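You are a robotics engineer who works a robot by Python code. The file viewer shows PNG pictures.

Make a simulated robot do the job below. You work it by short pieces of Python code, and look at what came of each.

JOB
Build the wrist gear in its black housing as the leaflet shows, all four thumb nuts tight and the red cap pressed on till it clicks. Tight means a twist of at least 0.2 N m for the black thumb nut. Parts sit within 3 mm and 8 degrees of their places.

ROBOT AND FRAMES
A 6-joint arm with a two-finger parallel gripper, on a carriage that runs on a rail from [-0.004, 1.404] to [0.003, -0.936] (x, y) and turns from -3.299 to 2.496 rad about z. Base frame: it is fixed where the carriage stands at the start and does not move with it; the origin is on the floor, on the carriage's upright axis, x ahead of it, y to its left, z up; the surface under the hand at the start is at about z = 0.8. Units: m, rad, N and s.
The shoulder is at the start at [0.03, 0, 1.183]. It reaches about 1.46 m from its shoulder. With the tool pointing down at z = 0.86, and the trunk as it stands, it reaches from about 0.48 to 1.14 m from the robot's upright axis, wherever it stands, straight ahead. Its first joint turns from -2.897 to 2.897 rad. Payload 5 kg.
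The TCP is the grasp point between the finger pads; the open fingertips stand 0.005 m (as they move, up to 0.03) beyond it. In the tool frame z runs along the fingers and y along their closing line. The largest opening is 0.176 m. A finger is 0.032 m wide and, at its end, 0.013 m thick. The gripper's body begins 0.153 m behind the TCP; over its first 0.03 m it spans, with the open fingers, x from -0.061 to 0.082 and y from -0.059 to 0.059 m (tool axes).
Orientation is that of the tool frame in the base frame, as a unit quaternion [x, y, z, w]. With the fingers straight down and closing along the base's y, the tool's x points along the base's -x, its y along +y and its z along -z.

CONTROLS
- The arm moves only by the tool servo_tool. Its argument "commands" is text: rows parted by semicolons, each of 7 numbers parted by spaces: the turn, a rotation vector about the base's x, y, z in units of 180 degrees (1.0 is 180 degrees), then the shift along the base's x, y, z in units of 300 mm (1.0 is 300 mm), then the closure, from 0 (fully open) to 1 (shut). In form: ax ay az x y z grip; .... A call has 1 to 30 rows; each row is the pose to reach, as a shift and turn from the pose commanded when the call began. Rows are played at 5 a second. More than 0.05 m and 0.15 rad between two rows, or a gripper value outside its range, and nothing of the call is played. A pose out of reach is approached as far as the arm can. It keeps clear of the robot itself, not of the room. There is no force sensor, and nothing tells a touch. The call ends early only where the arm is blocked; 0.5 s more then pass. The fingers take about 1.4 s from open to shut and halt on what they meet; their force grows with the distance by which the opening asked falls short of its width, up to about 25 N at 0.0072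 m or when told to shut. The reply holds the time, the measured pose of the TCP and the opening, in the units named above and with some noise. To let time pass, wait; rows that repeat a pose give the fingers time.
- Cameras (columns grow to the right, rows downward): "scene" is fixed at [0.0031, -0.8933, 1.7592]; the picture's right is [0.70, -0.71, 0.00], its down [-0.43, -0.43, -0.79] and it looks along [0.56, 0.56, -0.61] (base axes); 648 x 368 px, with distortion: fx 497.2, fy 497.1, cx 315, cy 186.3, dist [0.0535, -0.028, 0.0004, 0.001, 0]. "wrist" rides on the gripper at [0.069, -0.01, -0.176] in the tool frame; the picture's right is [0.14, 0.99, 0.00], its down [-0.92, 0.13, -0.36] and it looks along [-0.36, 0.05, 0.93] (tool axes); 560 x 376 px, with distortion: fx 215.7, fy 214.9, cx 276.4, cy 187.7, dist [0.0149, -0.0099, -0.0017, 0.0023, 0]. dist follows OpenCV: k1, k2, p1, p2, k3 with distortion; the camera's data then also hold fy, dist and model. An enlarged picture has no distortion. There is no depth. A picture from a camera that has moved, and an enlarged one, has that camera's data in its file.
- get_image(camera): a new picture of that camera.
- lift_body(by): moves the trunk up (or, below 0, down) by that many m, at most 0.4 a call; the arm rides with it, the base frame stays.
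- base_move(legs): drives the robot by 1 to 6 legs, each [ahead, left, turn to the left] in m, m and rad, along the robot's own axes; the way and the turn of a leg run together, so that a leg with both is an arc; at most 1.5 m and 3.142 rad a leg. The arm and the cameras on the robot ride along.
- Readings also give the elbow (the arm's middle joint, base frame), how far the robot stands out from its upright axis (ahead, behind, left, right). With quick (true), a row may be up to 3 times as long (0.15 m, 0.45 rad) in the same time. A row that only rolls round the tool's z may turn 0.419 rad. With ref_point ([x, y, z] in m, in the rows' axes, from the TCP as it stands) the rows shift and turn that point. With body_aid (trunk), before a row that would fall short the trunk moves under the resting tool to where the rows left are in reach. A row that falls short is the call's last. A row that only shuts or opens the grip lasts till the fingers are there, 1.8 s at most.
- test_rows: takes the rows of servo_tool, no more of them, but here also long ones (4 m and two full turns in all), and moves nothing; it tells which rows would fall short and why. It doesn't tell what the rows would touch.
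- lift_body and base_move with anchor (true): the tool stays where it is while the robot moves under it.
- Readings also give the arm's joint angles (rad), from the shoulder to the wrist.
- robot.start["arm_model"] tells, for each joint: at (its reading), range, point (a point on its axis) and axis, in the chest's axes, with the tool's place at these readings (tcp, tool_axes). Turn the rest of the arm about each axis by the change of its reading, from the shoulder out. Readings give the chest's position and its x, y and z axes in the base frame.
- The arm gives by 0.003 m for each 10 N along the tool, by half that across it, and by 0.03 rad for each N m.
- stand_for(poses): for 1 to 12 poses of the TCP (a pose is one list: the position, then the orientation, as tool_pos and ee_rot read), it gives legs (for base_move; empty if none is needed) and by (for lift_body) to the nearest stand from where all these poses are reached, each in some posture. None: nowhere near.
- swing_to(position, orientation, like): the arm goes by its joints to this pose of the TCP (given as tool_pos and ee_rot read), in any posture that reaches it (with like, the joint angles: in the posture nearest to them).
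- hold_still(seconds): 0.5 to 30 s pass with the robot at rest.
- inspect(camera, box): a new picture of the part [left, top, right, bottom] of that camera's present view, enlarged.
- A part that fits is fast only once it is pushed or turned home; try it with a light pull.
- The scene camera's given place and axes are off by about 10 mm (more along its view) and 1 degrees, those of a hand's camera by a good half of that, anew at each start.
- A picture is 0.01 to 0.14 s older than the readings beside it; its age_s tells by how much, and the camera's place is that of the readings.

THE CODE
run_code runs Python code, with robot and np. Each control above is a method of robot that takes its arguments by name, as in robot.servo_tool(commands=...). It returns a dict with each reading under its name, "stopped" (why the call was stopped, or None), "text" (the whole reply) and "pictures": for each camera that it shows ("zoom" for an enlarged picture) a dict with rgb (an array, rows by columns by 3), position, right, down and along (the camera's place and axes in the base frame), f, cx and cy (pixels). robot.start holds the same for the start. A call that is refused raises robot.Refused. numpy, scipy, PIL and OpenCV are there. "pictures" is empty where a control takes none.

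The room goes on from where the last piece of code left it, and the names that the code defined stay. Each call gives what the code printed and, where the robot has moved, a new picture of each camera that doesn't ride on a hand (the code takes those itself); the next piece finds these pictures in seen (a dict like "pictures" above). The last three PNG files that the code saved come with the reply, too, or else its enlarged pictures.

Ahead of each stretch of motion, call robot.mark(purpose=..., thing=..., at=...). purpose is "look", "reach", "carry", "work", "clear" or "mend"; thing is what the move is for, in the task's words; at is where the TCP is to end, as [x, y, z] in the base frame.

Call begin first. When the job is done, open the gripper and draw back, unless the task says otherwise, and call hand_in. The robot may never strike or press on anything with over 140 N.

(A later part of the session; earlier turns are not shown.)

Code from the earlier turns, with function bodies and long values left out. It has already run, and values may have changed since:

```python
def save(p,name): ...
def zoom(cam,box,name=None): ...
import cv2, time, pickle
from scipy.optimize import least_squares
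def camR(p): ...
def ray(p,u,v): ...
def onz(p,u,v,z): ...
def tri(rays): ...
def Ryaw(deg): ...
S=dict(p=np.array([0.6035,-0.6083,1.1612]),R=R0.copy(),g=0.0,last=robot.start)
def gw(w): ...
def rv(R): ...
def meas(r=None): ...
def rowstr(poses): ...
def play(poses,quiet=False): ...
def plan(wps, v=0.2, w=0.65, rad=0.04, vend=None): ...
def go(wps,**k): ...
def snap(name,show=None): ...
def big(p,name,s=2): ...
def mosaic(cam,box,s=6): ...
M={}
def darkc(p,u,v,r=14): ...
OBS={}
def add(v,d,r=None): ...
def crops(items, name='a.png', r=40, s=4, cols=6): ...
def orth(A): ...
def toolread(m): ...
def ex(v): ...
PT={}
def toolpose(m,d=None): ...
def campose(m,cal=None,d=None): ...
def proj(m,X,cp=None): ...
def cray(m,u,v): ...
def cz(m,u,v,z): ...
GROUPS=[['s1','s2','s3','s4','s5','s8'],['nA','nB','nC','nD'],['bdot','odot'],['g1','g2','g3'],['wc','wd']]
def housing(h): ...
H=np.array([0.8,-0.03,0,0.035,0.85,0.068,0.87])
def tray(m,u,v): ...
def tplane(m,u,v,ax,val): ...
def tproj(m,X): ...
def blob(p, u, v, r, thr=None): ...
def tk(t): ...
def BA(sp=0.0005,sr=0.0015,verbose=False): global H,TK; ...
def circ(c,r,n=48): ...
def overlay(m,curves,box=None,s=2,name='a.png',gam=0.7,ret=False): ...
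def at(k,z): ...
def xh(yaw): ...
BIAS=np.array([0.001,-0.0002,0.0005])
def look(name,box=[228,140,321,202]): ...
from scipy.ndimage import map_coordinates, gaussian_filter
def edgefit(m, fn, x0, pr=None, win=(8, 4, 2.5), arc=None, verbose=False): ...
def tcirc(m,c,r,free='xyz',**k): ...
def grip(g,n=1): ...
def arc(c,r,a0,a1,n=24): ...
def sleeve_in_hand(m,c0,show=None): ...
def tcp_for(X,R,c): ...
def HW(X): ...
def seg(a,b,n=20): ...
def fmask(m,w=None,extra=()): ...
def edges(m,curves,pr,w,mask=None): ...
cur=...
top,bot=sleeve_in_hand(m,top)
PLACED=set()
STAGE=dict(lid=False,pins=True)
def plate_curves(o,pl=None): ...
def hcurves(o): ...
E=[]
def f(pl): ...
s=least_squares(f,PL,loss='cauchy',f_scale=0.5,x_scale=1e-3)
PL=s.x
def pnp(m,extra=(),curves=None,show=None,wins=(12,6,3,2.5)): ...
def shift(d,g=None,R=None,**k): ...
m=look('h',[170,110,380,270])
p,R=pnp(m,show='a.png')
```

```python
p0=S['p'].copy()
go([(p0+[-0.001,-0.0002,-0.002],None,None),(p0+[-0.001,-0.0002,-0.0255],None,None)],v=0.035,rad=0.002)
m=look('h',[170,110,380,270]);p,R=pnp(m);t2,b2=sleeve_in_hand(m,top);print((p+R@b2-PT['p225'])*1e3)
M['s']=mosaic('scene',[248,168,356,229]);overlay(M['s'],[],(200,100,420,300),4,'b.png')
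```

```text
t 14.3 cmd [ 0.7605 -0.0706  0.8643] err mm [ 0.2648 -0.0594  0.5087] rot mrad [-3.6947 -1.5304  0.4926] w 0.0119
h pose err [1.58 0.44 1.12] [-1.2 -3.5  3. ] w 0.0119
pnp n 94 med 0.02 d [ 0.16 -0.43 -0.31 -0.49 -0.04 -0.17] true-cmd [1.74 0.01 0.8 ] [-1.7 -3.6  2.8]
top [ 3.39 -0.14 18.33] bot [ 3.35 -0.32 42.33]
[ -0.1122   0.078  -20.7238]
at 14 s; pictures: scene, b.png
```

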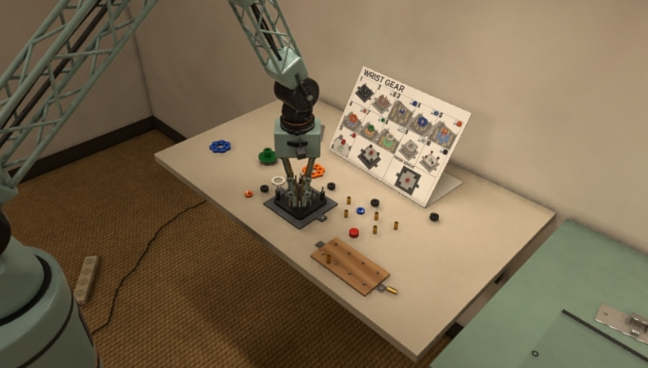

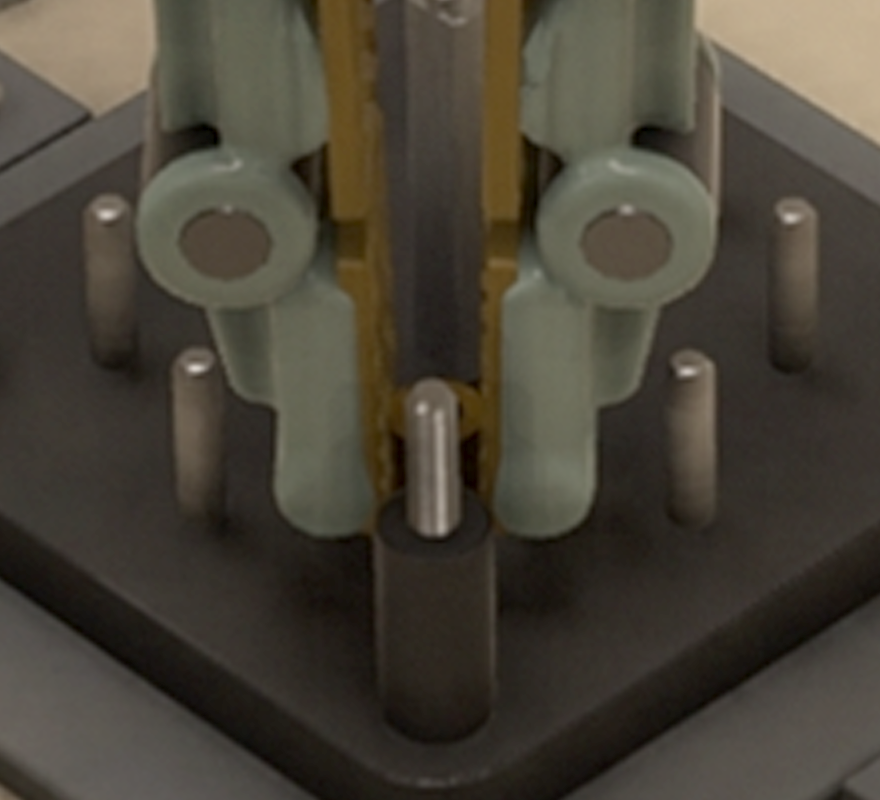

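```python
ZS=float(PT['s1'][2]);print('sleeve top',ZS,{k:PT[k] for k in ('s1','s2','s3','s4','s5','s6')})
def search(m,fn,c,rng=0.006,step=0.0004,pr=None):
    pr=pr or (lambda X:proj(m,X))
    if 'im' not in m: m['im']=np.sqrt(gaussian_filter(m['rgb'].astype(np.float32),(0.7,0.7,0))+4)
    sm=gaussian_filter(m['im'],(1,1,0));gy,gx=np.gradient(sm,axis=(0,1));best=(-1,None);c=np.array(c,float)
    cur=fn(c);cur=cur if isinstance(cur,list) else [cur];X=np.vstack(cur)
    t=np.vstack([np.gradient(pr(q),axis=0) for q in cur]);n=np.stack([t[:,1],-t[:,0]],1)/np.linalg.norm(t,axis=1)[:,None]
    g=np.arange(-rng,rng+1e-9,step);D=np.stack(np.meshgrid(g,g,[0.]),-1).reshape(-1,3)
    q=pr(X[None]+D[:,None]);u=q[...,0].round().astype(int).clip(0,gx.shape[1]-1);v=q[...,1].round().astype(int).clip(0,gx.shape[0]-1)
    sc=np.sqrt(np.linalg.norm(gx[v,u]*n[None,:,0,None]+gy[v,u]*n[None,:,1,None],axis=-1)).mean(1);i=sc.argmax()
    c=c.copy();c[:3]+=D[i];return c,sc[i],np.median(sc)
def find_ring(m,c,radii,rng=0.006,show='a.png'):
    fn=lambda x:[circ([x[0],x[1],c[2]],r_,48) for r_ in radii]
    c1,sc,md=search(m,fn,c,rng);x=edgefit(m,fn,c1[:2],win=(4,2));X=np.r_[x,c[2]]
    print('ring',X,'moved mm',((X-c)*1e3).round(1),'score %.2f/%.2f'%(sc,md))
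    if show: overlay(m,fn(X),None,1,show)
    return X,sc/md
def to_sleeve(k,yaw,xoff,zc=0.915,wrel=0.020):
    R=Ryaw(yaw);T=np.r_[PT[k][:2]-xoff*R[:2,0],PT[k][2]+0.043]
    robot.mark(purpose='clear',thing='brass sleeve',at=[S['p'][0],S['p'][1],zc])
    play([(S['p'],S['R'],gw(wrel))],quiet=True)
    robot.mark(purpose='reach',thing='brass sleeve',at=(T-[0,0,0.024]).tolist())
    go([([S['p'][0],S['p'][1],zc+0.006],None,None),([T[0],T[1],zc],R,gw(0.03)),(T-BIAS,None,None)],v=0.18,rad=0.025)
    m=look('g',[215,130,340,215]);return find_ring(m,PT[k],(0.006,0.0033))
BIAS=np.array([0.0013,0.0,0.0003])
X,q=to_sleeve('s1',45,-0.004);PLACED.add('p225')
```

```text
sleeve top 0.8239888191652182 {'s1': array([ 0.8977, -0.1411,  0.824 ]), 's2': array([ 0.8475, -0.1764,  0.824 ]), 's3': array([ 0.902 , -0.2444,  0.824 ]), 's4': array([ 0.8543, -0.279 ,  0.824 ]), 's5': array([ 0.9095, -0.3096,  0.824 ]), 's6': array([ 0.6758, -0.2718,  0.8315])}
t 17.7 cmd [ 0.8936 -0.1439  0.8667] err mm [-1.9512 -0.0077  1.4112] rot mrad [0.     0.     3.1068] w 0.0302
g pose err [ 0.06 -0.08  1.69] [1.  0.  6.1] w 0.0302
ring [ 0.8974 -0.1409  0.824 ] moved mm [-0.2  0.2  0. ] score 0.96/0.30
at 18 s; pictures: scene, a.png
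```

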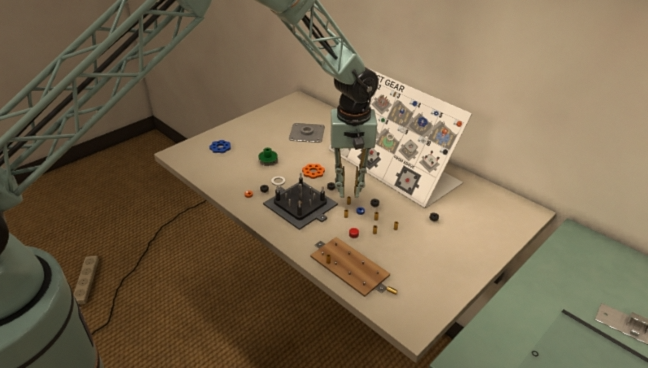

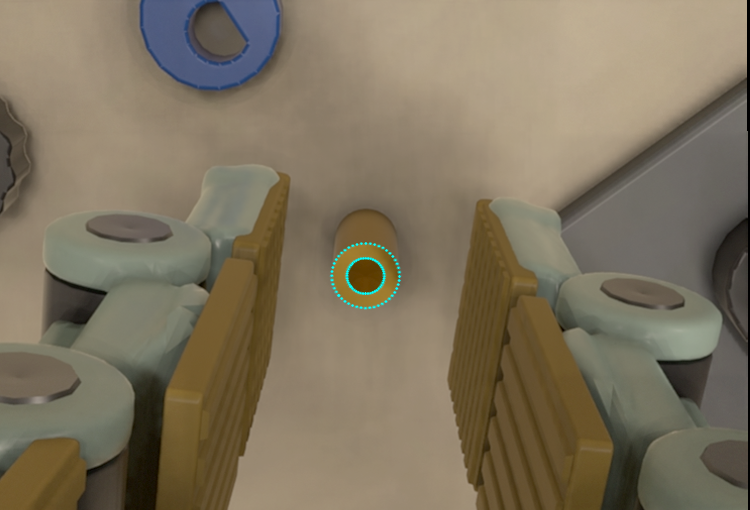

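```python
def grab_sleeve(X,xoff,depth=0.019):
    m=M['g'];p,R=toolpose(m);T=X-R@np.array([xoff,0,depth])
    robot.mark(purpose='reach',thing='brass sleeve',at=T.tolist())
    shift(T-p,v=0.08,g=gw(0.026));grip(1.0)
    m=look('g',[228,140,321,202]);p,R=toolpose(m);z=(R.T@(X-p))[2]
    fn=lambda x:[circ([x[0],x[1],z],0.0033,48),arc([x[0],x[1],z],0.006,-70,70),arc([x[0],x[1],z],0.006,110,250)]
    c,sc,md=search(m,fn,[xoff,0,z],0.004,pr=lambda X:tproj(m,X))
    return sleeve_fit(m,c)
def sleeve_fit(m,c):
    z=c[2];fn=lambda x:[circ([x[0],x[1],z],0.0033,48),arc([x[0],x[1],z],0.006,-70,70),arc([x[0],x[1],z],0.006,110,250)]
    top=np.r_[edgefit(m,fn,c[:2],lambda X:tproj(m,X),win=(5,3,2)),z]
    bot=np.r_[edgefit(m,lambda x:arc([x[0],x[1],z+0.024],0.006,-65,65,40),top[:2],lambda X:tproj(m,X),win=(6,3,2)),z+0.024]
    print('top',(top*1e3).round(2),'bot',(bot*1e3).round(2));return top,bot
def carry_sleeve(pin,yaw,top,bot,zc=0.927):
    R=Ryaw(yaw);T=tcp_for(PT[pin]+[0,0,0.004],R,bot)-BIAS
    robot.mark(purpose='carry',thing='brass sleeve',at=(T-[0,0,0.02]).tolist())
    go([([S['p'][0],S['p'][1],zc+0.004],None,None),([T[0],T[1],zc+0.004],R,None),(T,None,None)],v=0.18,rad=0.025)
    m=look('h',[170,95,380,270]);p,R=pnp(m,show='a.png');top,bot=sleeve_fit(m,top);e=p+R@bot-PT[pin];print('offset mm',(e*1e3).round(2));return top,bot,e
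top,bot=grab_sleeve(X,-0.004)
top,bot,e=carry_sleeve('p45',45,top,bot)
```

```text
t 19.0 cmd [ 0.8946 -0.1437  0.8413] err mm [-0.871  -0.4037  0.6083] rot mrad [0.     0.     3.1068] w 0.0268
t 19.7 cmd [ 0.8946 -0.1437  0.8413] err mm [-0.871  -0.4037  0.5083] rot mrad [0.     0.     3.1068] w 0.0118
g pose err [ 0.68 -0.33  0.22] [-0.2  0.1  5.3] w 0.0118
top [-3.41 -0.28 17.52] bot [-3.57 -0.12 41.52]
t 22.2 cmd [ 0.8157 -0.016   0.8887] err mm [ 0.4184  1.1807 -0.8028] rot mrad [ 2.6139 -1.0827  3.1068] w 0.0118
h pose err [1.09 0.56 0.15] [0.9 0.6 3.3] w 0.0118
pnp n 153 med 0.26 d [ 0.73 -0.46  0.36 -0.2   0.24  1.24] true-cmd [1.82 0.09 0.51] [0.7 0.9 4.5]
top [-3.39 -0.19 17.52] bot [-3.62 -0.08 41.52]
offset mm [0.48 0.2  4.21]
at 22 s; pictures: scene, a.png
```

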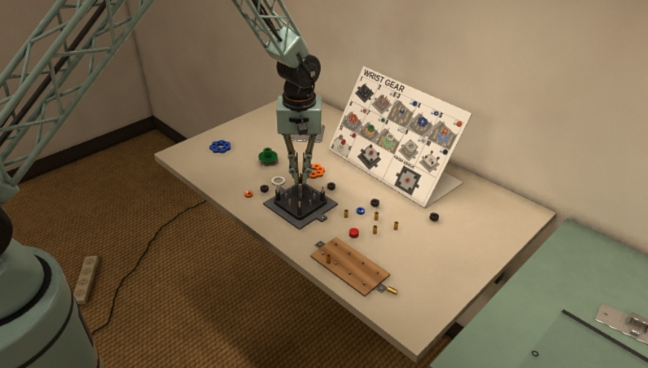

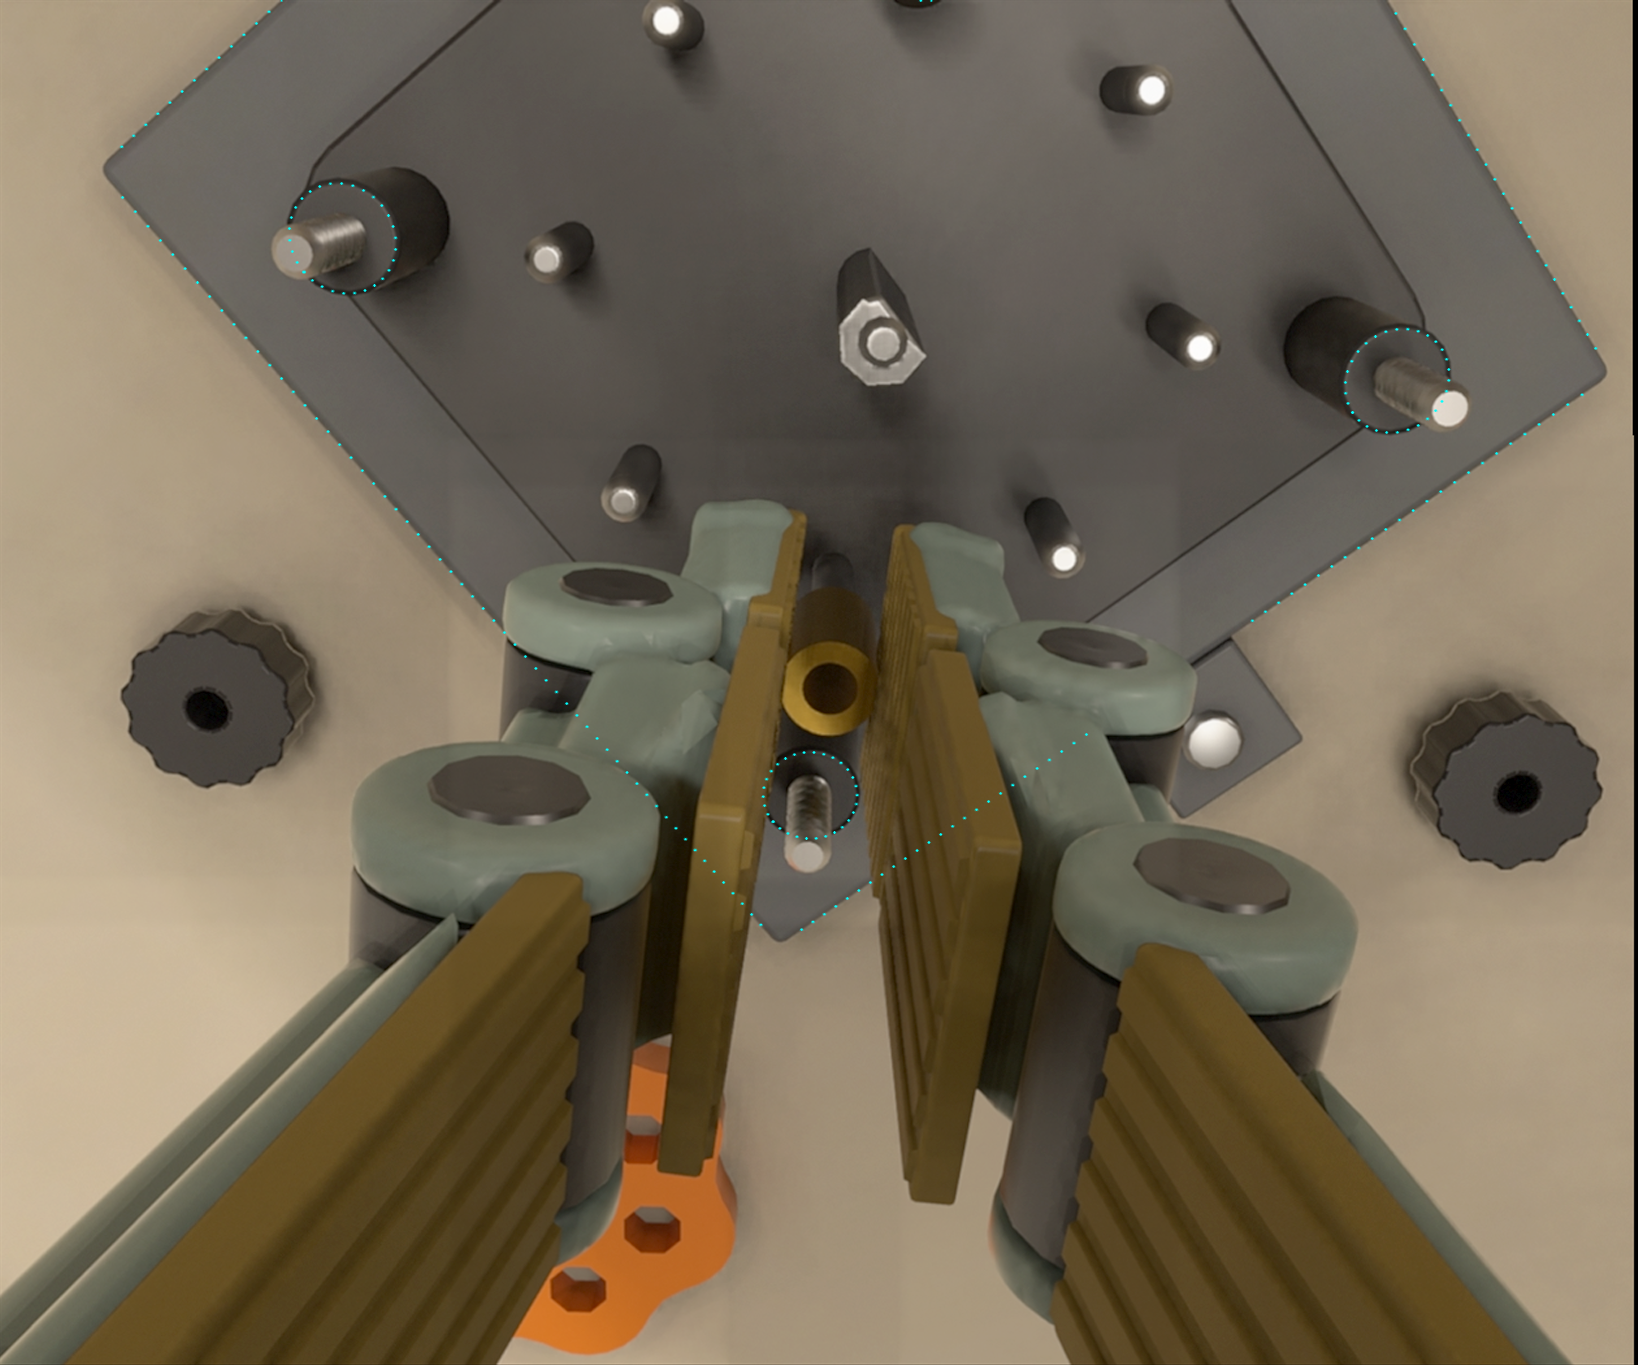

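```python
M['v5']=M['h']
add('v5',{k:(u/1.3,v/1.3) for k,(u,v) in dict(p270=(666,20),p180=(1151,90),p315=(546,259),p135=(1199,348),p0=(623,501),p90=(1064,558),t315=(295,252),t135=(1450,409),t45=(807,855),knob=(882,343),bH2=(1214,742),nD=(208,710),nC=(1517,792)).items()})
def insert(e,depth,pin,top):
    p0=S['p'].copy();d=np.array([-e[0],-e[1],0])
    go([(p0+d+[0,0,-max(e[2]-0.001,0.001)],None,None),(p0+d+[0,0,-e[2]-depth],None,None)],v=0.04,rad=0.002)
    m=look('h',[170,95,380,270]);p,R=pnp(m);t2,b2=sleeve_fit(m,top);e2=p+R@b2-PT[pin];print('after',(e2*1e3).round(2),'slip',((t2-top)*1e3).round(2));return e2
insert(e,0.021,'p45',top)
crops([(k,M['v5'],*OBS['v5'][k]) for k in OBS['v5']],r=24,s=5)
M['s']=mosaic('scene',[248,168,356,229]);save(M['s'],'b.png')
```

```text
t 23.7 cmd [ 0.8152 -0.0162  0.8635] err mm [-0.705  -0.1168 -1.194 ] rot mrad [0.     0.     3.1068] w 0.0118
h pose err [ 0.28  0.61 -0.99] [1.1 2.  5.9] w 0.0118
pnp n 141 med 0.20 d [ 1.57 -0.21  1.2   0.01  0.26 -0.36] true-cmd [1.85 0.4  0.21] [1.1 2.2 5.6]
top [-3.24 -0.13 17.52] bot [-3.34 -0.22 41.52]
after [ -0.13   0.02 -21.31] slip [0.15 0.06 0.  ]
at 24 s; pictures: scene, a.png, b.png
```

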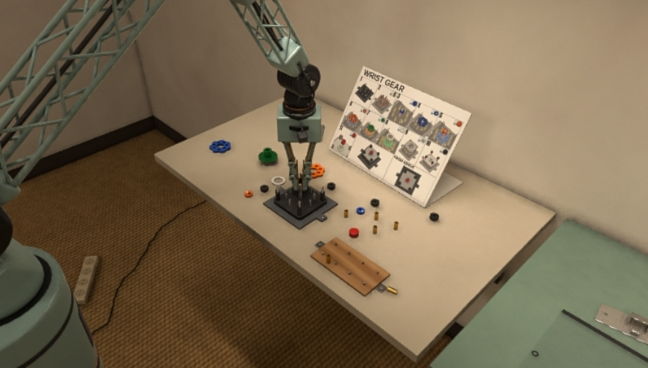

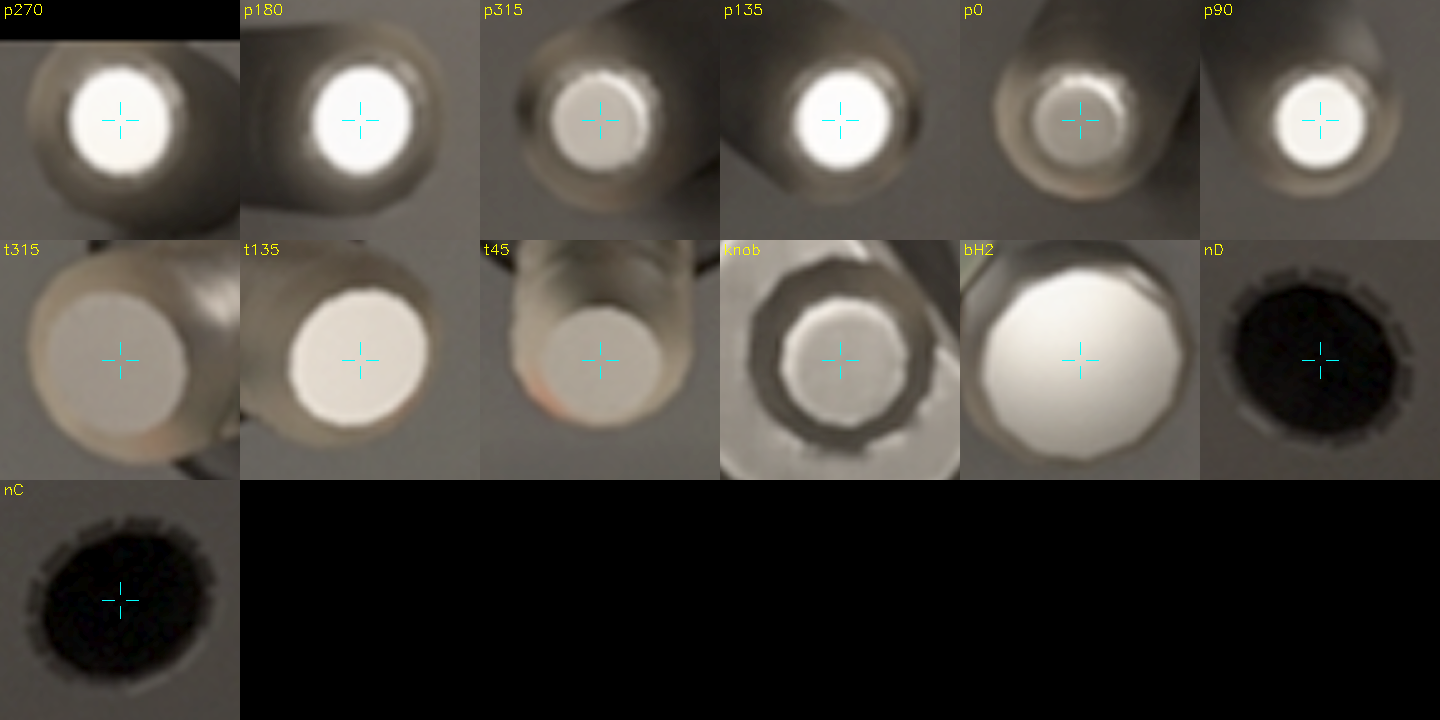

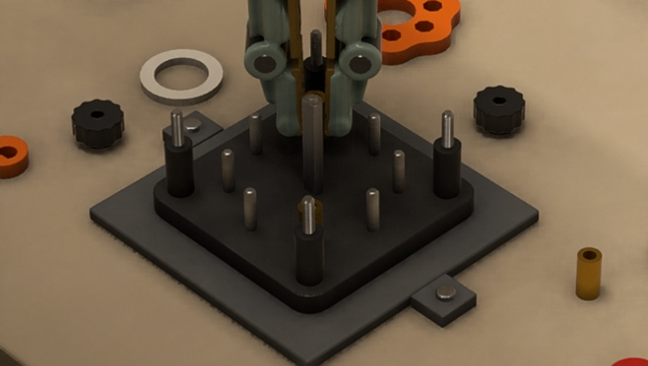

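```python
for k,d in dict(p180=(0.3,0),p135=(0.3,0),p90=(0,0.4),t315=(-0.7,0.6),t135=(-0.3,-0.6),t45=(0.6,1.1),knob=(0.8,0.3),bH2=(0,1),nD=(-0.8,0),nC=(1,1)).items(): OBS['v5'][k]+=d
def refit():
    h0=H.copy();BA(sp=0.0008);PL[1]+=H[4]-h0[4]
refit()
BIAS=np.array([0.0015,0.0,0.0003])
X,q=to_sleeve('s2',-45,-0.004);PLACED.add('p45')
if q>2 and np.linalg.norm(X-PT['s2'])<0.004:
    top,bot=grab_sleeve(X,-0.004)
    top,bot,e=carry_sleeve('p315',-45,top,bot)
```

```text
v1 rms 0.37 {} [ 0.36 -0.09  0.54  0.32 -0.18  0.19]
sc1 rms 0.39 {} 
v2 rms 0.40 {} [-0.12  0.31 -0.15 -0.62 -0.29 -0.21]
v3 rms 0.65 {'wd': [-1.8, -0.7]} [-0.41  0.53 -0.47  0.9   1.12  0.22]
v4 rms 0.33 {} [-0.41 -0.44  0.19 -0.14 -0.32 -1.05]
v5 rms 0.24 {} [ 0.54 -0.3  -0.09 -0.3  -0.11  0.93]
w [-5.12  0.92  1.66  3.28  3.62  5.12] +- [0.49 0.27 1.71 1.02 1.27 0.98]
s [ 9.25  0.5  -2.59 -4.57  1.15 12.7 ] +- [2.36 2.49 2.85 1.02 1.13 1.24]
H [ 0.7897 -0.0435  0.0053  0.0421  0.8436  0.0662  0.8688] [0.64 0.63 1.22 0.12 1.94 0.2  1.91]
TK [ 0.0168  0.1062 -0.041   0.0167  0.1074 -0.091   0.0157  0.088   0.0023]
t 28.1 cmd [ 0.8429 -0.1736  0.8668] err mm [ 0.0266  1.2511 -1.0922] rot mrad [-3.3803 -2.9317  3.2045] w 0.0296
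g pose err [ 2.14 -0.12 -1.17] [-3.4 -2.6  1.6] w 0.0296
ring [ 0.8474 -0.1773  0.8241] moved mm [ 0.2 -0.9  0. ] score 0.75/0.30
t 29.0 cmd [ 0.8424 -0.1743  0.8442] err mm [-0.5551  0.4631 -0.9492] rot mrad [-3.3803 -2.9317  3.2045] w 0.0264
t 29.8 cmd [ 0.8424 -0.1743  0.8442] err mm [-0.5551  0.6631 -1.1492] rot mrad [-3.3803 -2.9317  3.2045] w 0.0121
g pose err [ 1.64 -0.56 -0.05] [-3.5 -2.2  2.9] w 0.0121
top [-4.29 -0.27 20.12] bot [-4.33 -0.07 44.12]
t 32.1 cmd [ 0.8151 -0.0699  0.8914] err mm [ 0.2162  1.4292 -0.5476] rot mrad [2.6121 1.082  3.9666] w 0.0121
h pose err [ 0.75 -0.77 -0.89] [1.1 2.2 3.1] w 0.0121
pnp n 207 med 0.39 d [0.62 1.85 1.12 1.09 0.74 0.02] true-cmd [1.37 1.08 0.23] [2.2 2.9 3.1]
top [-4.34 -0.16 20.12] bot [-4.35  0.04 44.12]
offset mm [-0.15  1.25  3.92]
at 32 s; pictures: scene, a.png
```

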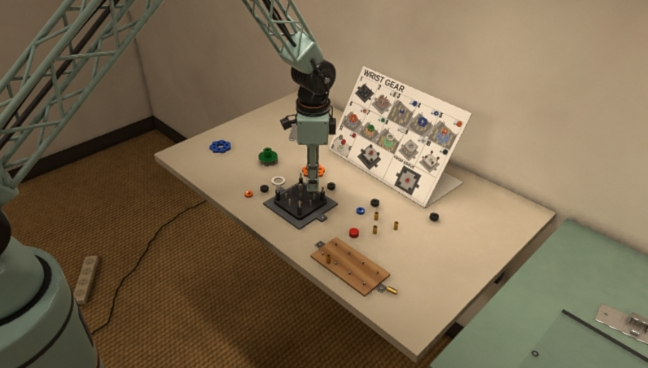

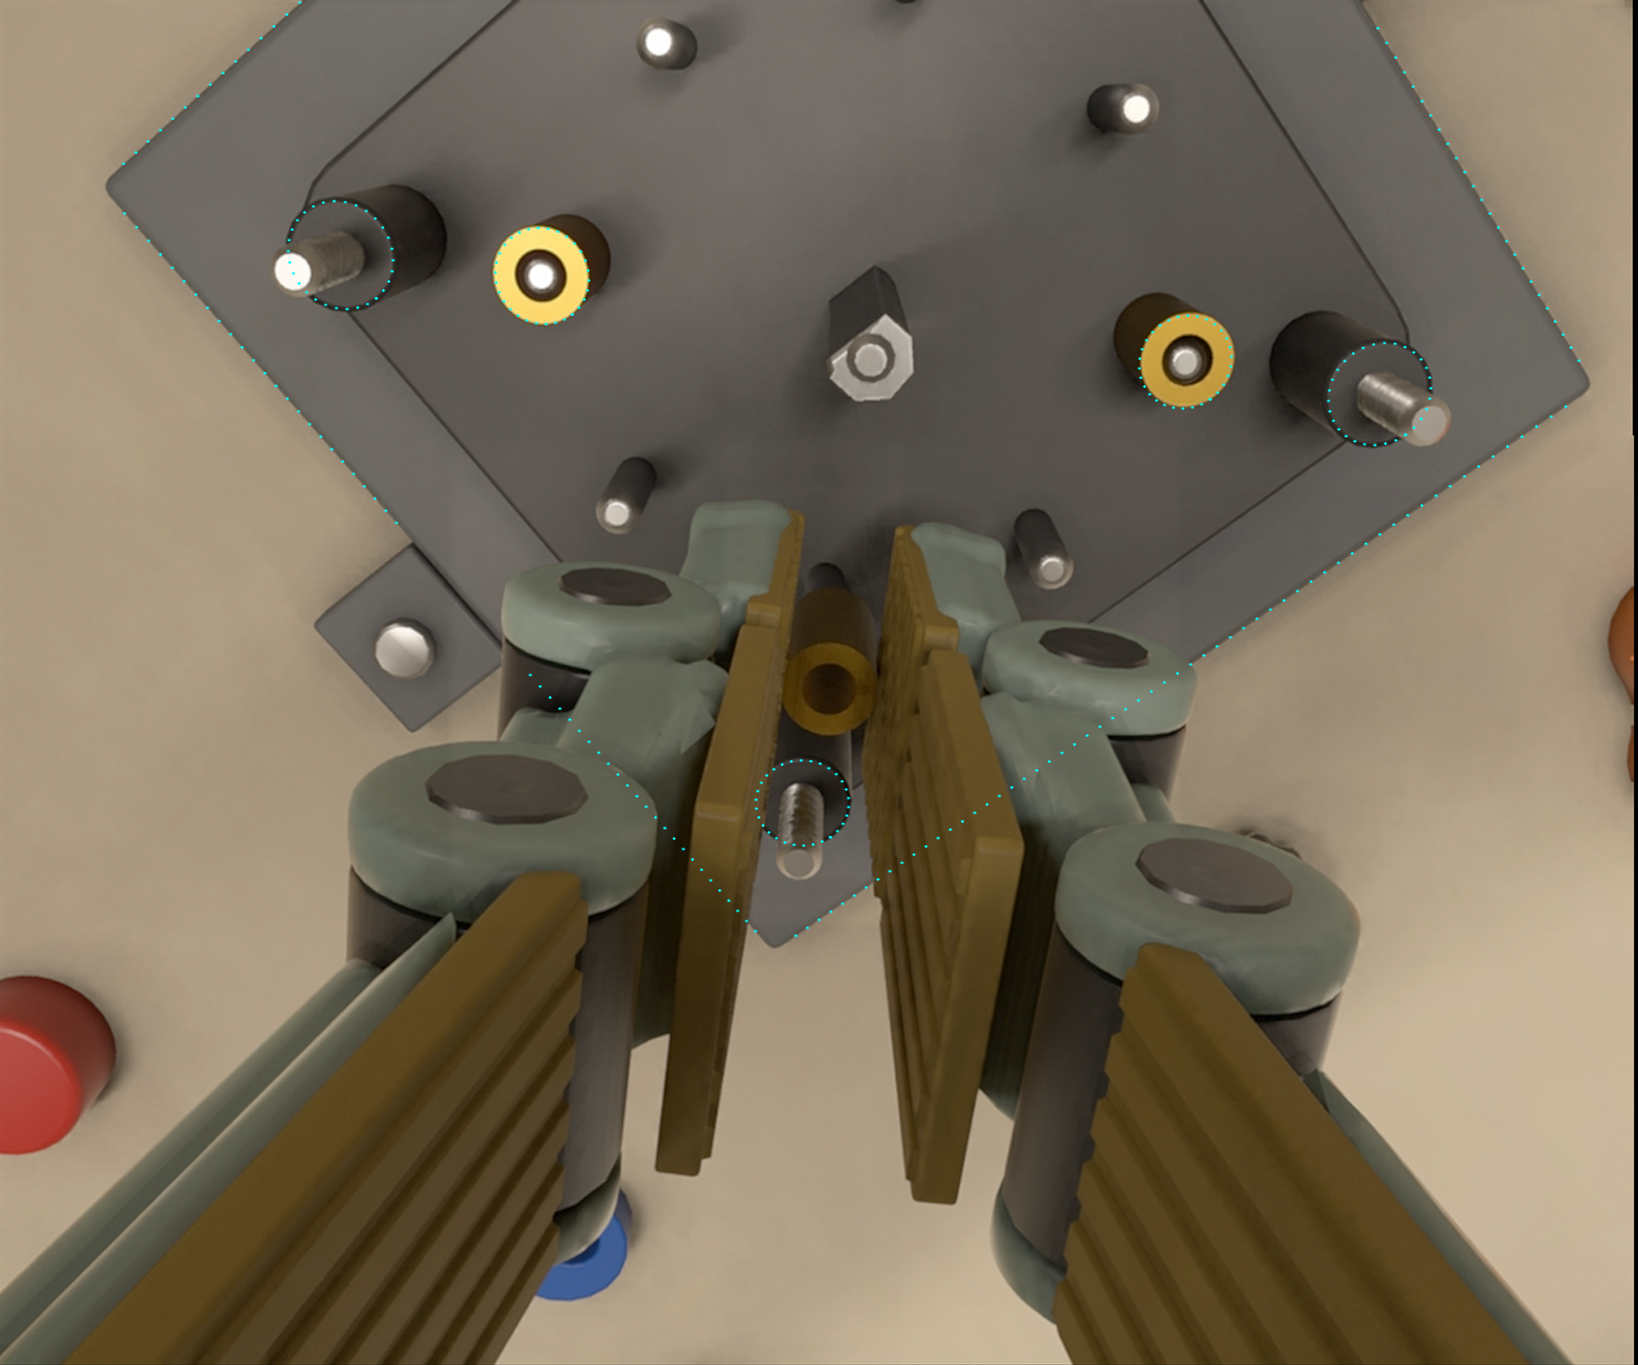

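```python
M['v6']=M['h']
def autoobs(v,keys):
    m=M[v];OBS.setdefault(v,{})
    for k in keys:
        r_={'p':0.00165,'t':0.0019,'k':0.0018,'b':0.0036,'n':0.0029}[k[0]];z=PT[k][2]
        x=edgefit(m,lambda x:circ([x[0],x[1],z],x[2],36),np.r_[PT[k][:2],r_],win=(3,2));OBS[v][k]=proj(m,np.r_[x[:2],z])
autoobs('v6',['p180','p90','p225','p45','p270','p0','t225','t45','t315','knob','bH'])
crops([(k,M['v6'],*OBS['v6'][k]) for k in OBS['v6']],'b.png',r=24,s=4)
e2=insert(e,0.021,'p315',top)
if abs(e2[2]+0.021)<0.002:
    X,q=to_sleeve('s3',-45,0.004);PLACED.add('p315');refit()
    if q>2 and np.linalg.norm(X-PT['s3'])<0.004:
        top,bot=grab_sleeve(X,0.004)
        top,bot,e=carry_sleeve('p135',-45,top,bot)
```

```text
t 33.4 cmd [ 0.8152 -0.0712  0.8665] err mm [-0.7357 -0.019   1.2696] rot mrad [ 3.6961 -1.531   1.3552] w 0.0121
h pose err [ 0.76 -1.1  -0.09] [ 1.7 -1.5  3.5] w 0.0121
pnp n 202 med 0.41 d [0.04 2.04 1.66 1.32 0.98 0.32] true-cmd [0.8  0.95 1.57] [ 3.  -0.5  3.8]
top [-4.34 -0.11 20.12] bot [-4.35  0.06 44.12]
after [ -0.41  -0.08 -19.66] slip [0.   0.05 0.  ]
t 36.9 cmd [ 0.903  -0.2472  0.8668] err mm [-0.7834  1.3158 -0.8864] rot mrad [-1.0827  2.6139 -3.1068] w 0.0291
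g pose err [ 0.86 -0.63 -0.14] [-1.4  4.2 -2.3] w 0.0291
ring [ 0.9007 -0.2459  0.8241] moved mm [-0.9 -1.6  0. ] score 0.86/0.31
v1 rms 0.36 {} [ 0.48 -0.12  0.28  0.32 -0.15  0.19]
sc1 rms 0.39 {} 
v2 rms 0.40 {} [-0.14  0.25 -0.31 -0.69 -0.09 -0.25]
v3 rms 0.65 {'wd': [-1.8, -0.7]} [-0.42  0.42 -0.46  0.92  1.37  0.18]
v4 rms 0.33 {} [-0.6  -0.72  0.02 -0.06 -0.37 -0.88]
v5 rms 0.24 {} [ 0.24 -0.73 -0.18 -0.22 -0.15  0.92]
v6 rms 0.28 {} [ 0.38  0.9   0.68 -0.28  0.07 -0.32]
w [-4.79  1.05  0.98  3.73  3.77  5.42] +- [0.44 0.25 1.67 0.94 1.1  0.96]
s [ 9.83  1.82 -2.78 -4.92  1.25 12.37] +- [2.24 2.33 2.76 0.97 1.08 1.19]
H [ 0.7891 -0.0442  0.005   0.042   0.8446  0.066   0.8697] [0.51 0.48 1.15 0.11 1.8  0.17 1.78]
TK [ 0.0173  0.106  -0.0418  0.0172  0.1072 -0.0918  0.0158  0.0883  0.0024]
t 38.0 cmd [ 0.9028 -0.2481  0.8432] err mm [-0.272   1.4191  0.6843] rot mrad [-1.0827  2.6139 -3.1068] w 0.026
t 38.8 cmd [ 0.9028 -0.2481  0.8432] err mm [-0.272   1.3191  0.6843] rot mrad [-1.0827  2.6139 -3.1068] w 0.0117
g pose err [ 1.71 -0.68 -0.11] [-1.3  1.3 -1.9] w 0.0117
top [ 3.96 -0.06 19.02] bot [ 3.89 -0.03 43.02]
t 42.0 cmd [ 0.7606 -0.0174  0.8914] err mm [-0.1545  2.2777 -1.17  ] rot mrad [-1.0827  2.6139 -3.1068] w 0.0117
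h pose err [ 1.57 -0.47  0.33] [-2.3  4.  -1.4] w 0.0117
pnp n 125 med 0.27 d [ 0.25  1.73  0.52  0.47 -0.74 -0.61] true-cmd [1.82 1.26 0.85] [-1.8  3.2 -2. ]
top [ 4.03 -0.09 19.02] bot [ 3.91  0.   43.02]
offset mm [0.2  1.22 4.56]
at 42 s; pictures: scene, b.png, a.png
```

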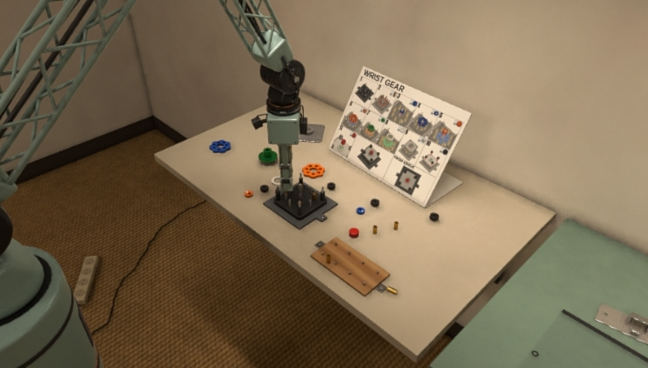

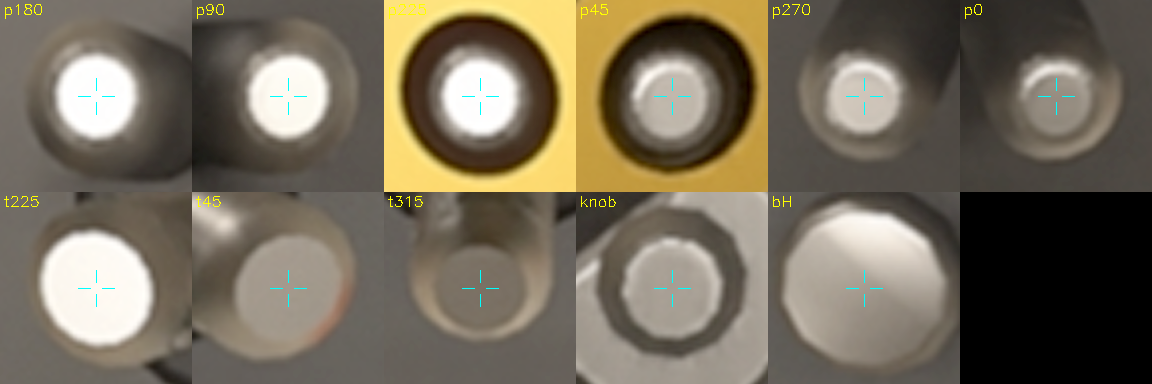

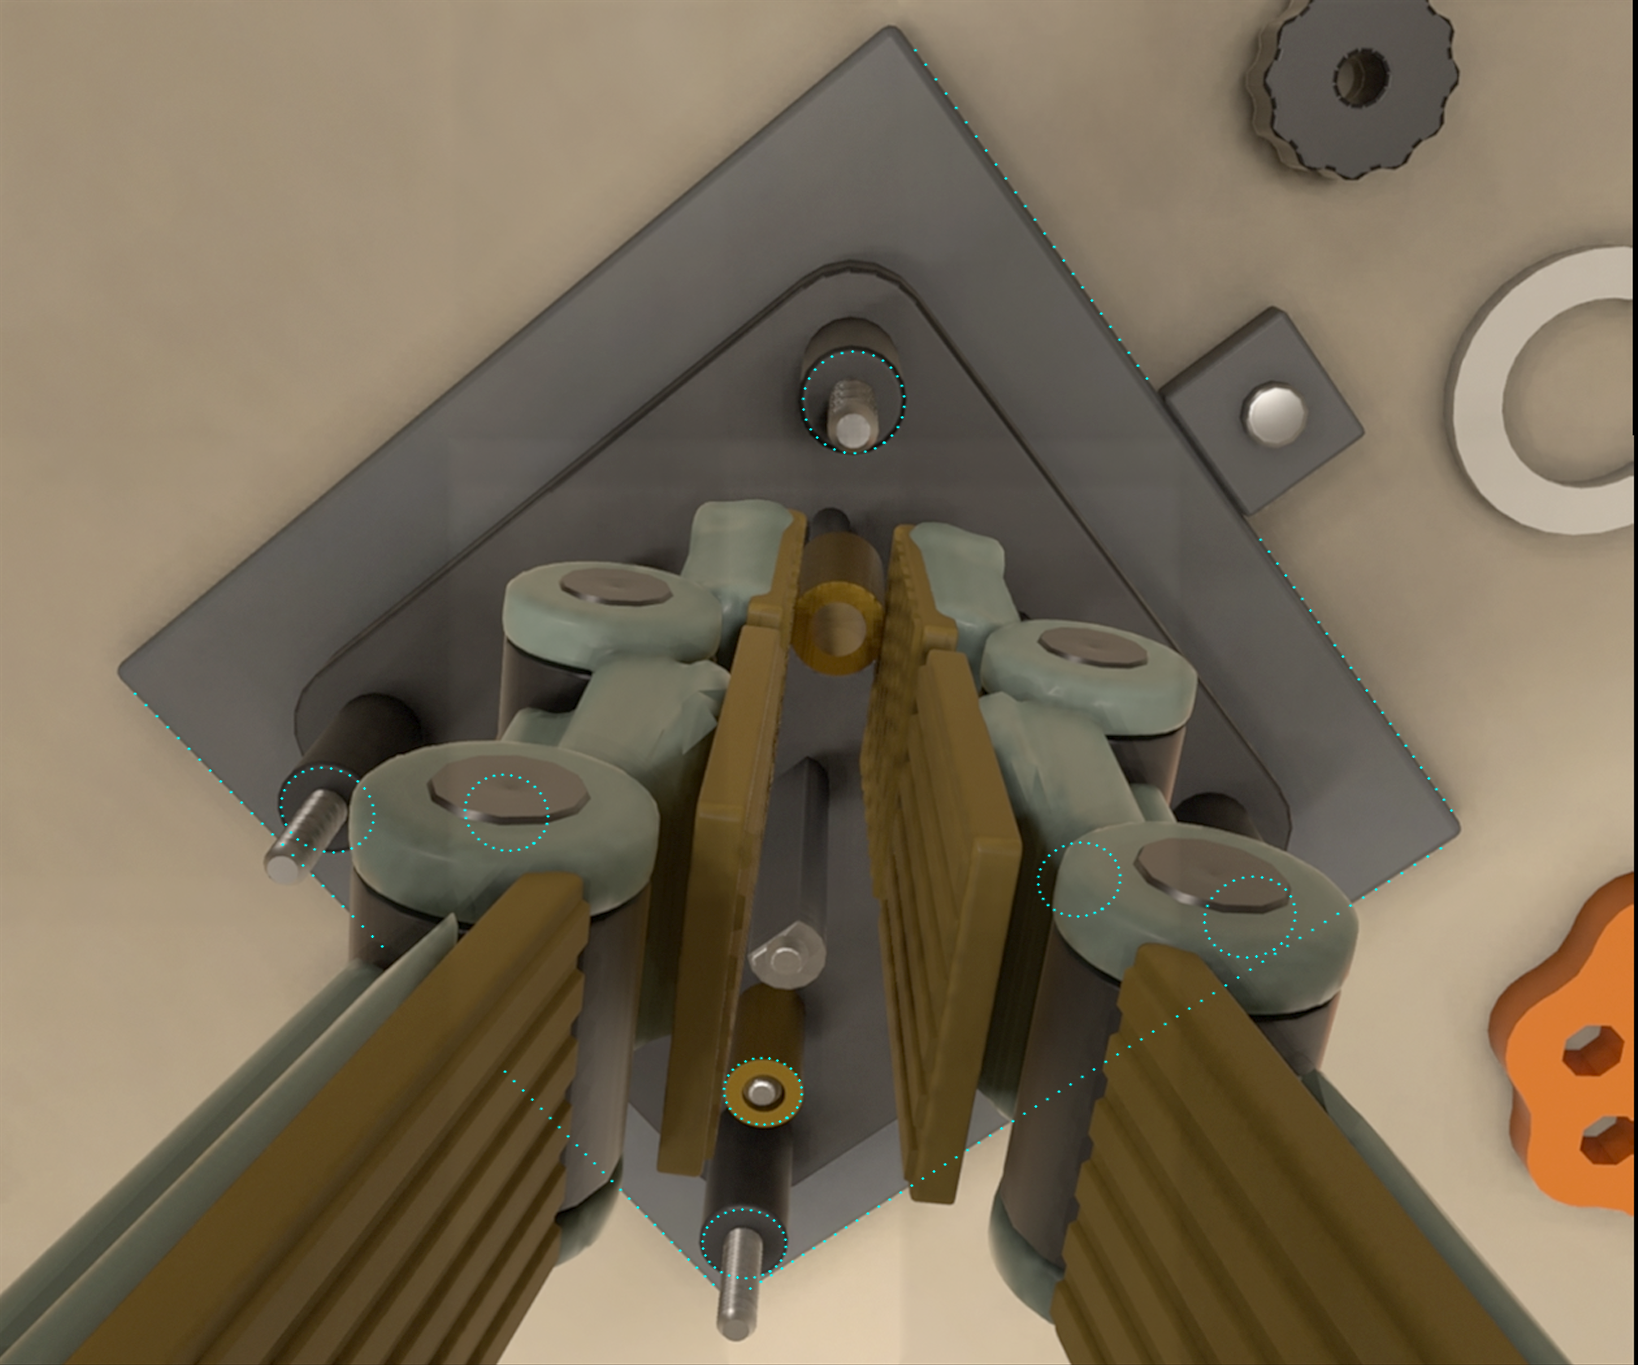

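```python
e2=insert(e,0.021,'p135',top)
BIAS=np.array([0.0015,0.001,0.0006])
if abs(e2[2]+0.021)<0.002:
    X,q=to_sleeve('s4',-45,0.0);PLACED.add('p135')
    if q>2 and np.linalg.norm(X-PT['s4'])<0.004:
        top,bot=grab_sleeve(X,0.0,0.020)
        top,bot,e=carry_sleeve('p270',-45,top,bot)
```

```text
t 43.5 cmd [ 0.7604 -0.0186  0.8658] err mm [ 0.4433  0.6022 -0.0126] rot mrad [ 1.5312  3.6967 -3.1068] w 0.0117
h pose err [ 1.02 -0.64  1.32] [ 1.6  4.1 -4.5] w 0.0117
pnp n 115 med 0.25 d [ 0.68  1.29  0.79  0.23 -0.18  1.13] true-cmd [1.71 0.65 2.1 ] [ 1.8  3.9 -3.4]
top [ 3.92 -0.14 19.02] bot [ 4.16  0.23 43.02]
after [ -0.15  -0.12 -19.74] slip [-0.11 -0.05  0.  ]
t 47.4 cmd [ 0.8518 -0.2803  0.8675] err mm [ 1.0806 -0.5226 -1.1179] rot mrad [2.2964 5.5441 1.3552] w 0.0296
g pose err [ 2.91 -1.43 -0.62] [0.2 3.8 0.4] w 0.0296
ring [ 0.8532 -0.2799  0.8251] moved mm [-0.1 -0.6  0. ] score 0.68/0.31
t 48.4 cmd [ 0.8503 -0.2785  0.8457] err mm [ 0.0515  0.2534 -0.1355] rot mrad [1.531  3.6961 1.3552] w 0.0265
t 49.1 cmd [ 0.8503 -0.2785  0.8457] err mm [-1.1485  0.6534  0.8645] rot mrad [1.531  3.6961 1.3552] w 0.0118
g pose err [ 2.5  -2.23  1.77] [-0.4  4.3  2.7] w 0.0118
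top [-1.43 -0.08 22.38] bot [-1.54  0.04 46.38]
t 51.9 cmd [ 0.7867 -0.0861  0.8944] err mm [-0.3991 -0.0154 -0.4264] rot mrad [ 0.7652  1.8473 -0.4926] w 0.0118
h pose err [ 0.75 -1.53 -0.61] [0.7 1.4 0.4] w 0.0118
pnp n 207 med 0.47 d [ 0.31  0.02  1.45  0.09 -0.43 -0.16] true-cmd [ 1.06 -1.51  0.84] [0.8 1.  0.3]
top [-1.41 -0.1  22.38] bot [-1.6   0.06 46.38]
offset mm [-0.42 -2.5   4.24]
at 52 s; pictures: scene, a.png
```

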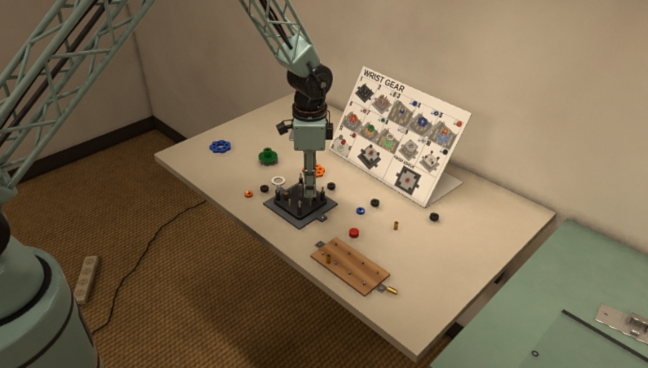

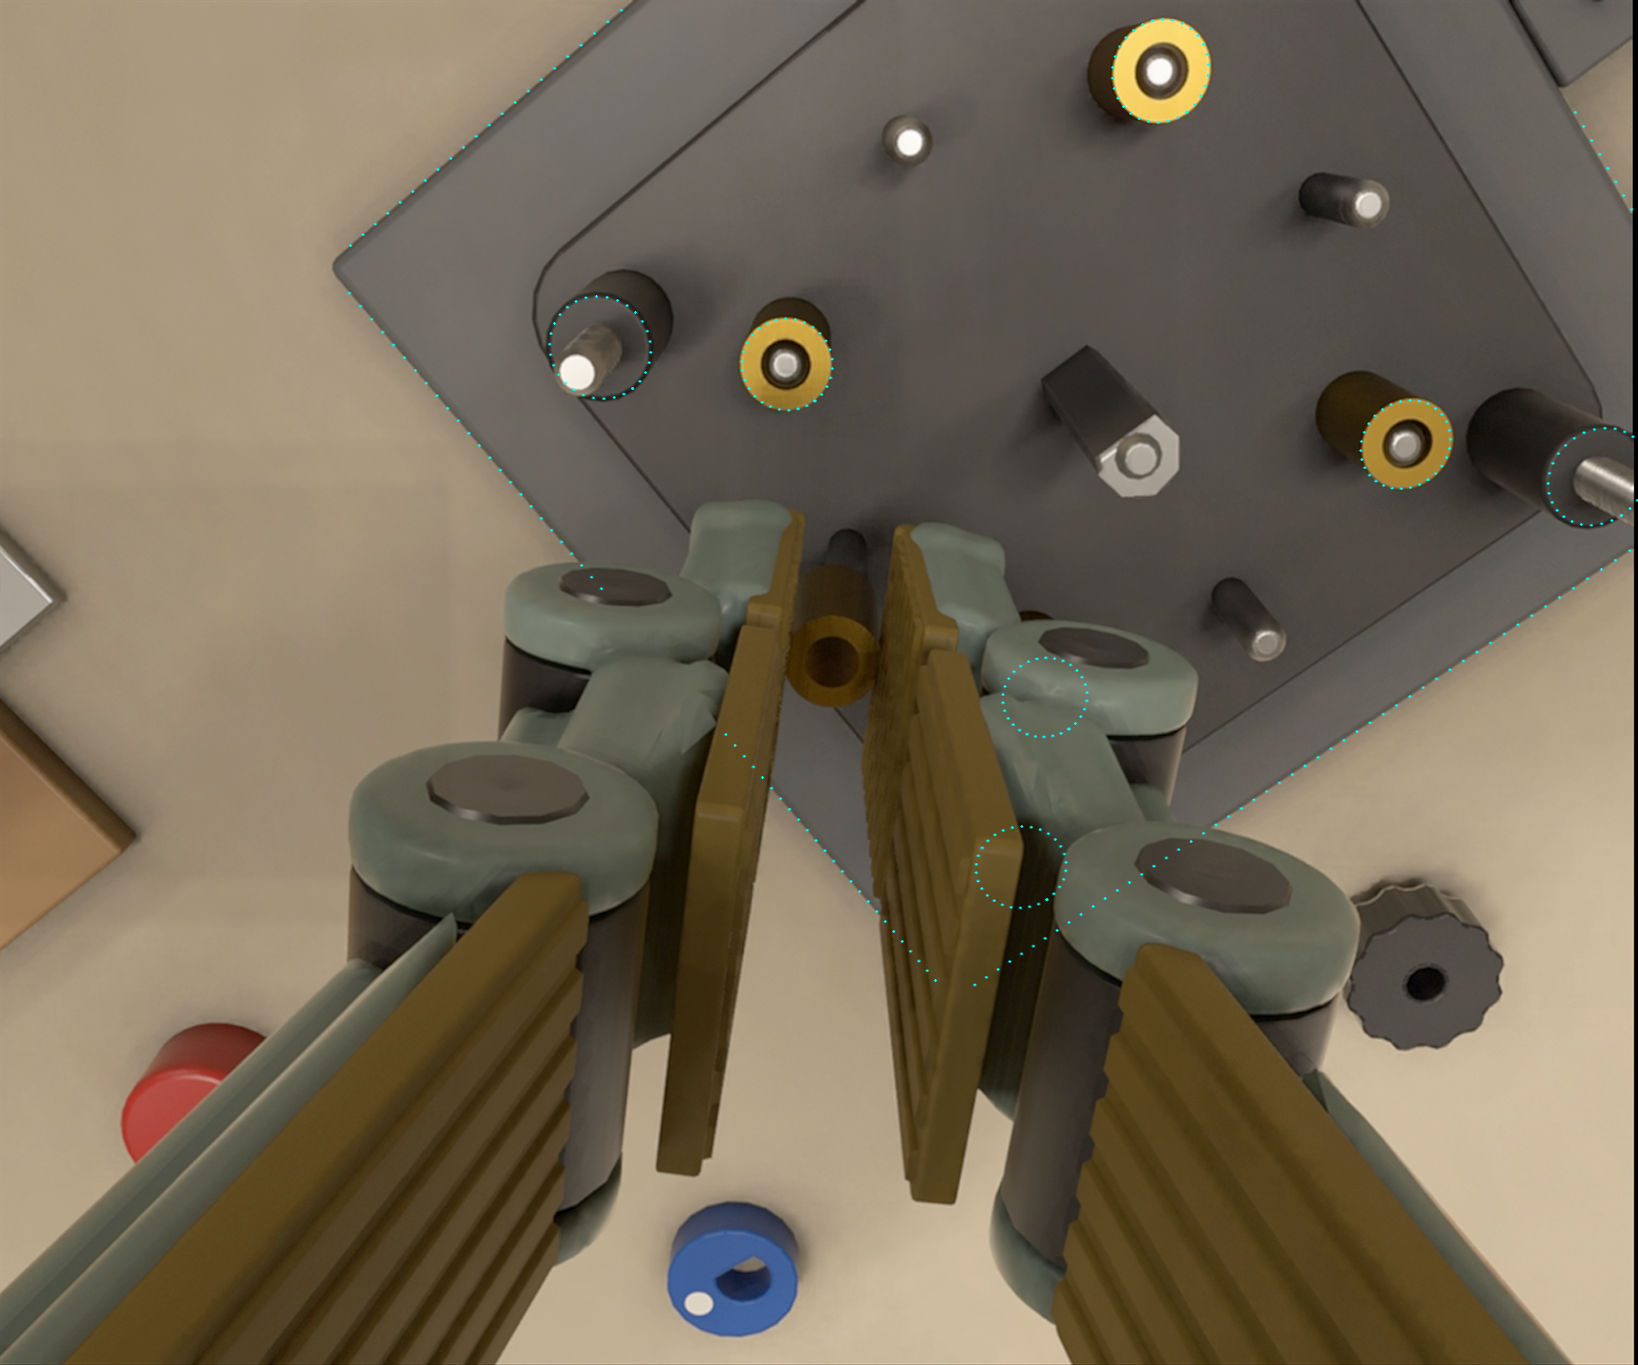

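```python
def align(e,pin,top,tol=0.0011):
    for i in range(3):
        if np.hypot(*e[:2])<tol: break
        shift([-e[0],-e[1],-max(e[2]-0.002,0)],v=0.04)
        m=look('h',[170,95,380,270]);p,R=pnp(m);t,b=sleeve_fit(m,top);e=p+R@b-PT[pin];print('offset mm',(e*1e3).round(2))
    return e
e=align(e,'p270',top)
if np.hypot(*e[:2])<0.0011: e2=insert(e,0.020,'p270',top);save(M['h'],'a.png')
```

```text
t 52.4 cmd [ 0.7871 -0.0836  0.8922] err mm [-0.7233  0.08   -1.7909] rot mrad [-1.082   2.6121  3.9666] w 0.0118
h pose err [ 0.99 -0.78  0.19] [-2.1  2.3  3. ] w 0.0118
pnp n 203 med 0.57 d [-0.33  0.09  0.91  0.33 -0.26 -0.66] true-cmd [ 0.65 -0.69  1.11] [-1.8  2.   2.4]
top [-1.41 -0.11 22.38] bot [-1.56  0.07 46.38]
offset mm [-0.48  0.74  2.27]
t 53.9 cmd [ 0.7876 -0.0843  0.8699] err mm [ 0.8954 -0.6788 -1.4181] rot mrad [-1.8473  0.7652 -0.4926] w 0.0118
h pose err [ 0.7  -2.64 -0.43] [-1.1  1.4  1.8] w 0.0118
pnp n 177 med 0.50 d [ 0.37  1.91  0.2   0.32 -0.55 -1.07] true-cmd [ 1.07 -0.73 -0.22] [-0.8  0.9  0.7]
top [-1.39 -0.08 22.38] bot [-1.66 -0.   46.38]
after [  0.49  -0.12 -21.33] slip [0.01 0.02 0.  ]
at 54 s; pictures: scene, a.png
```

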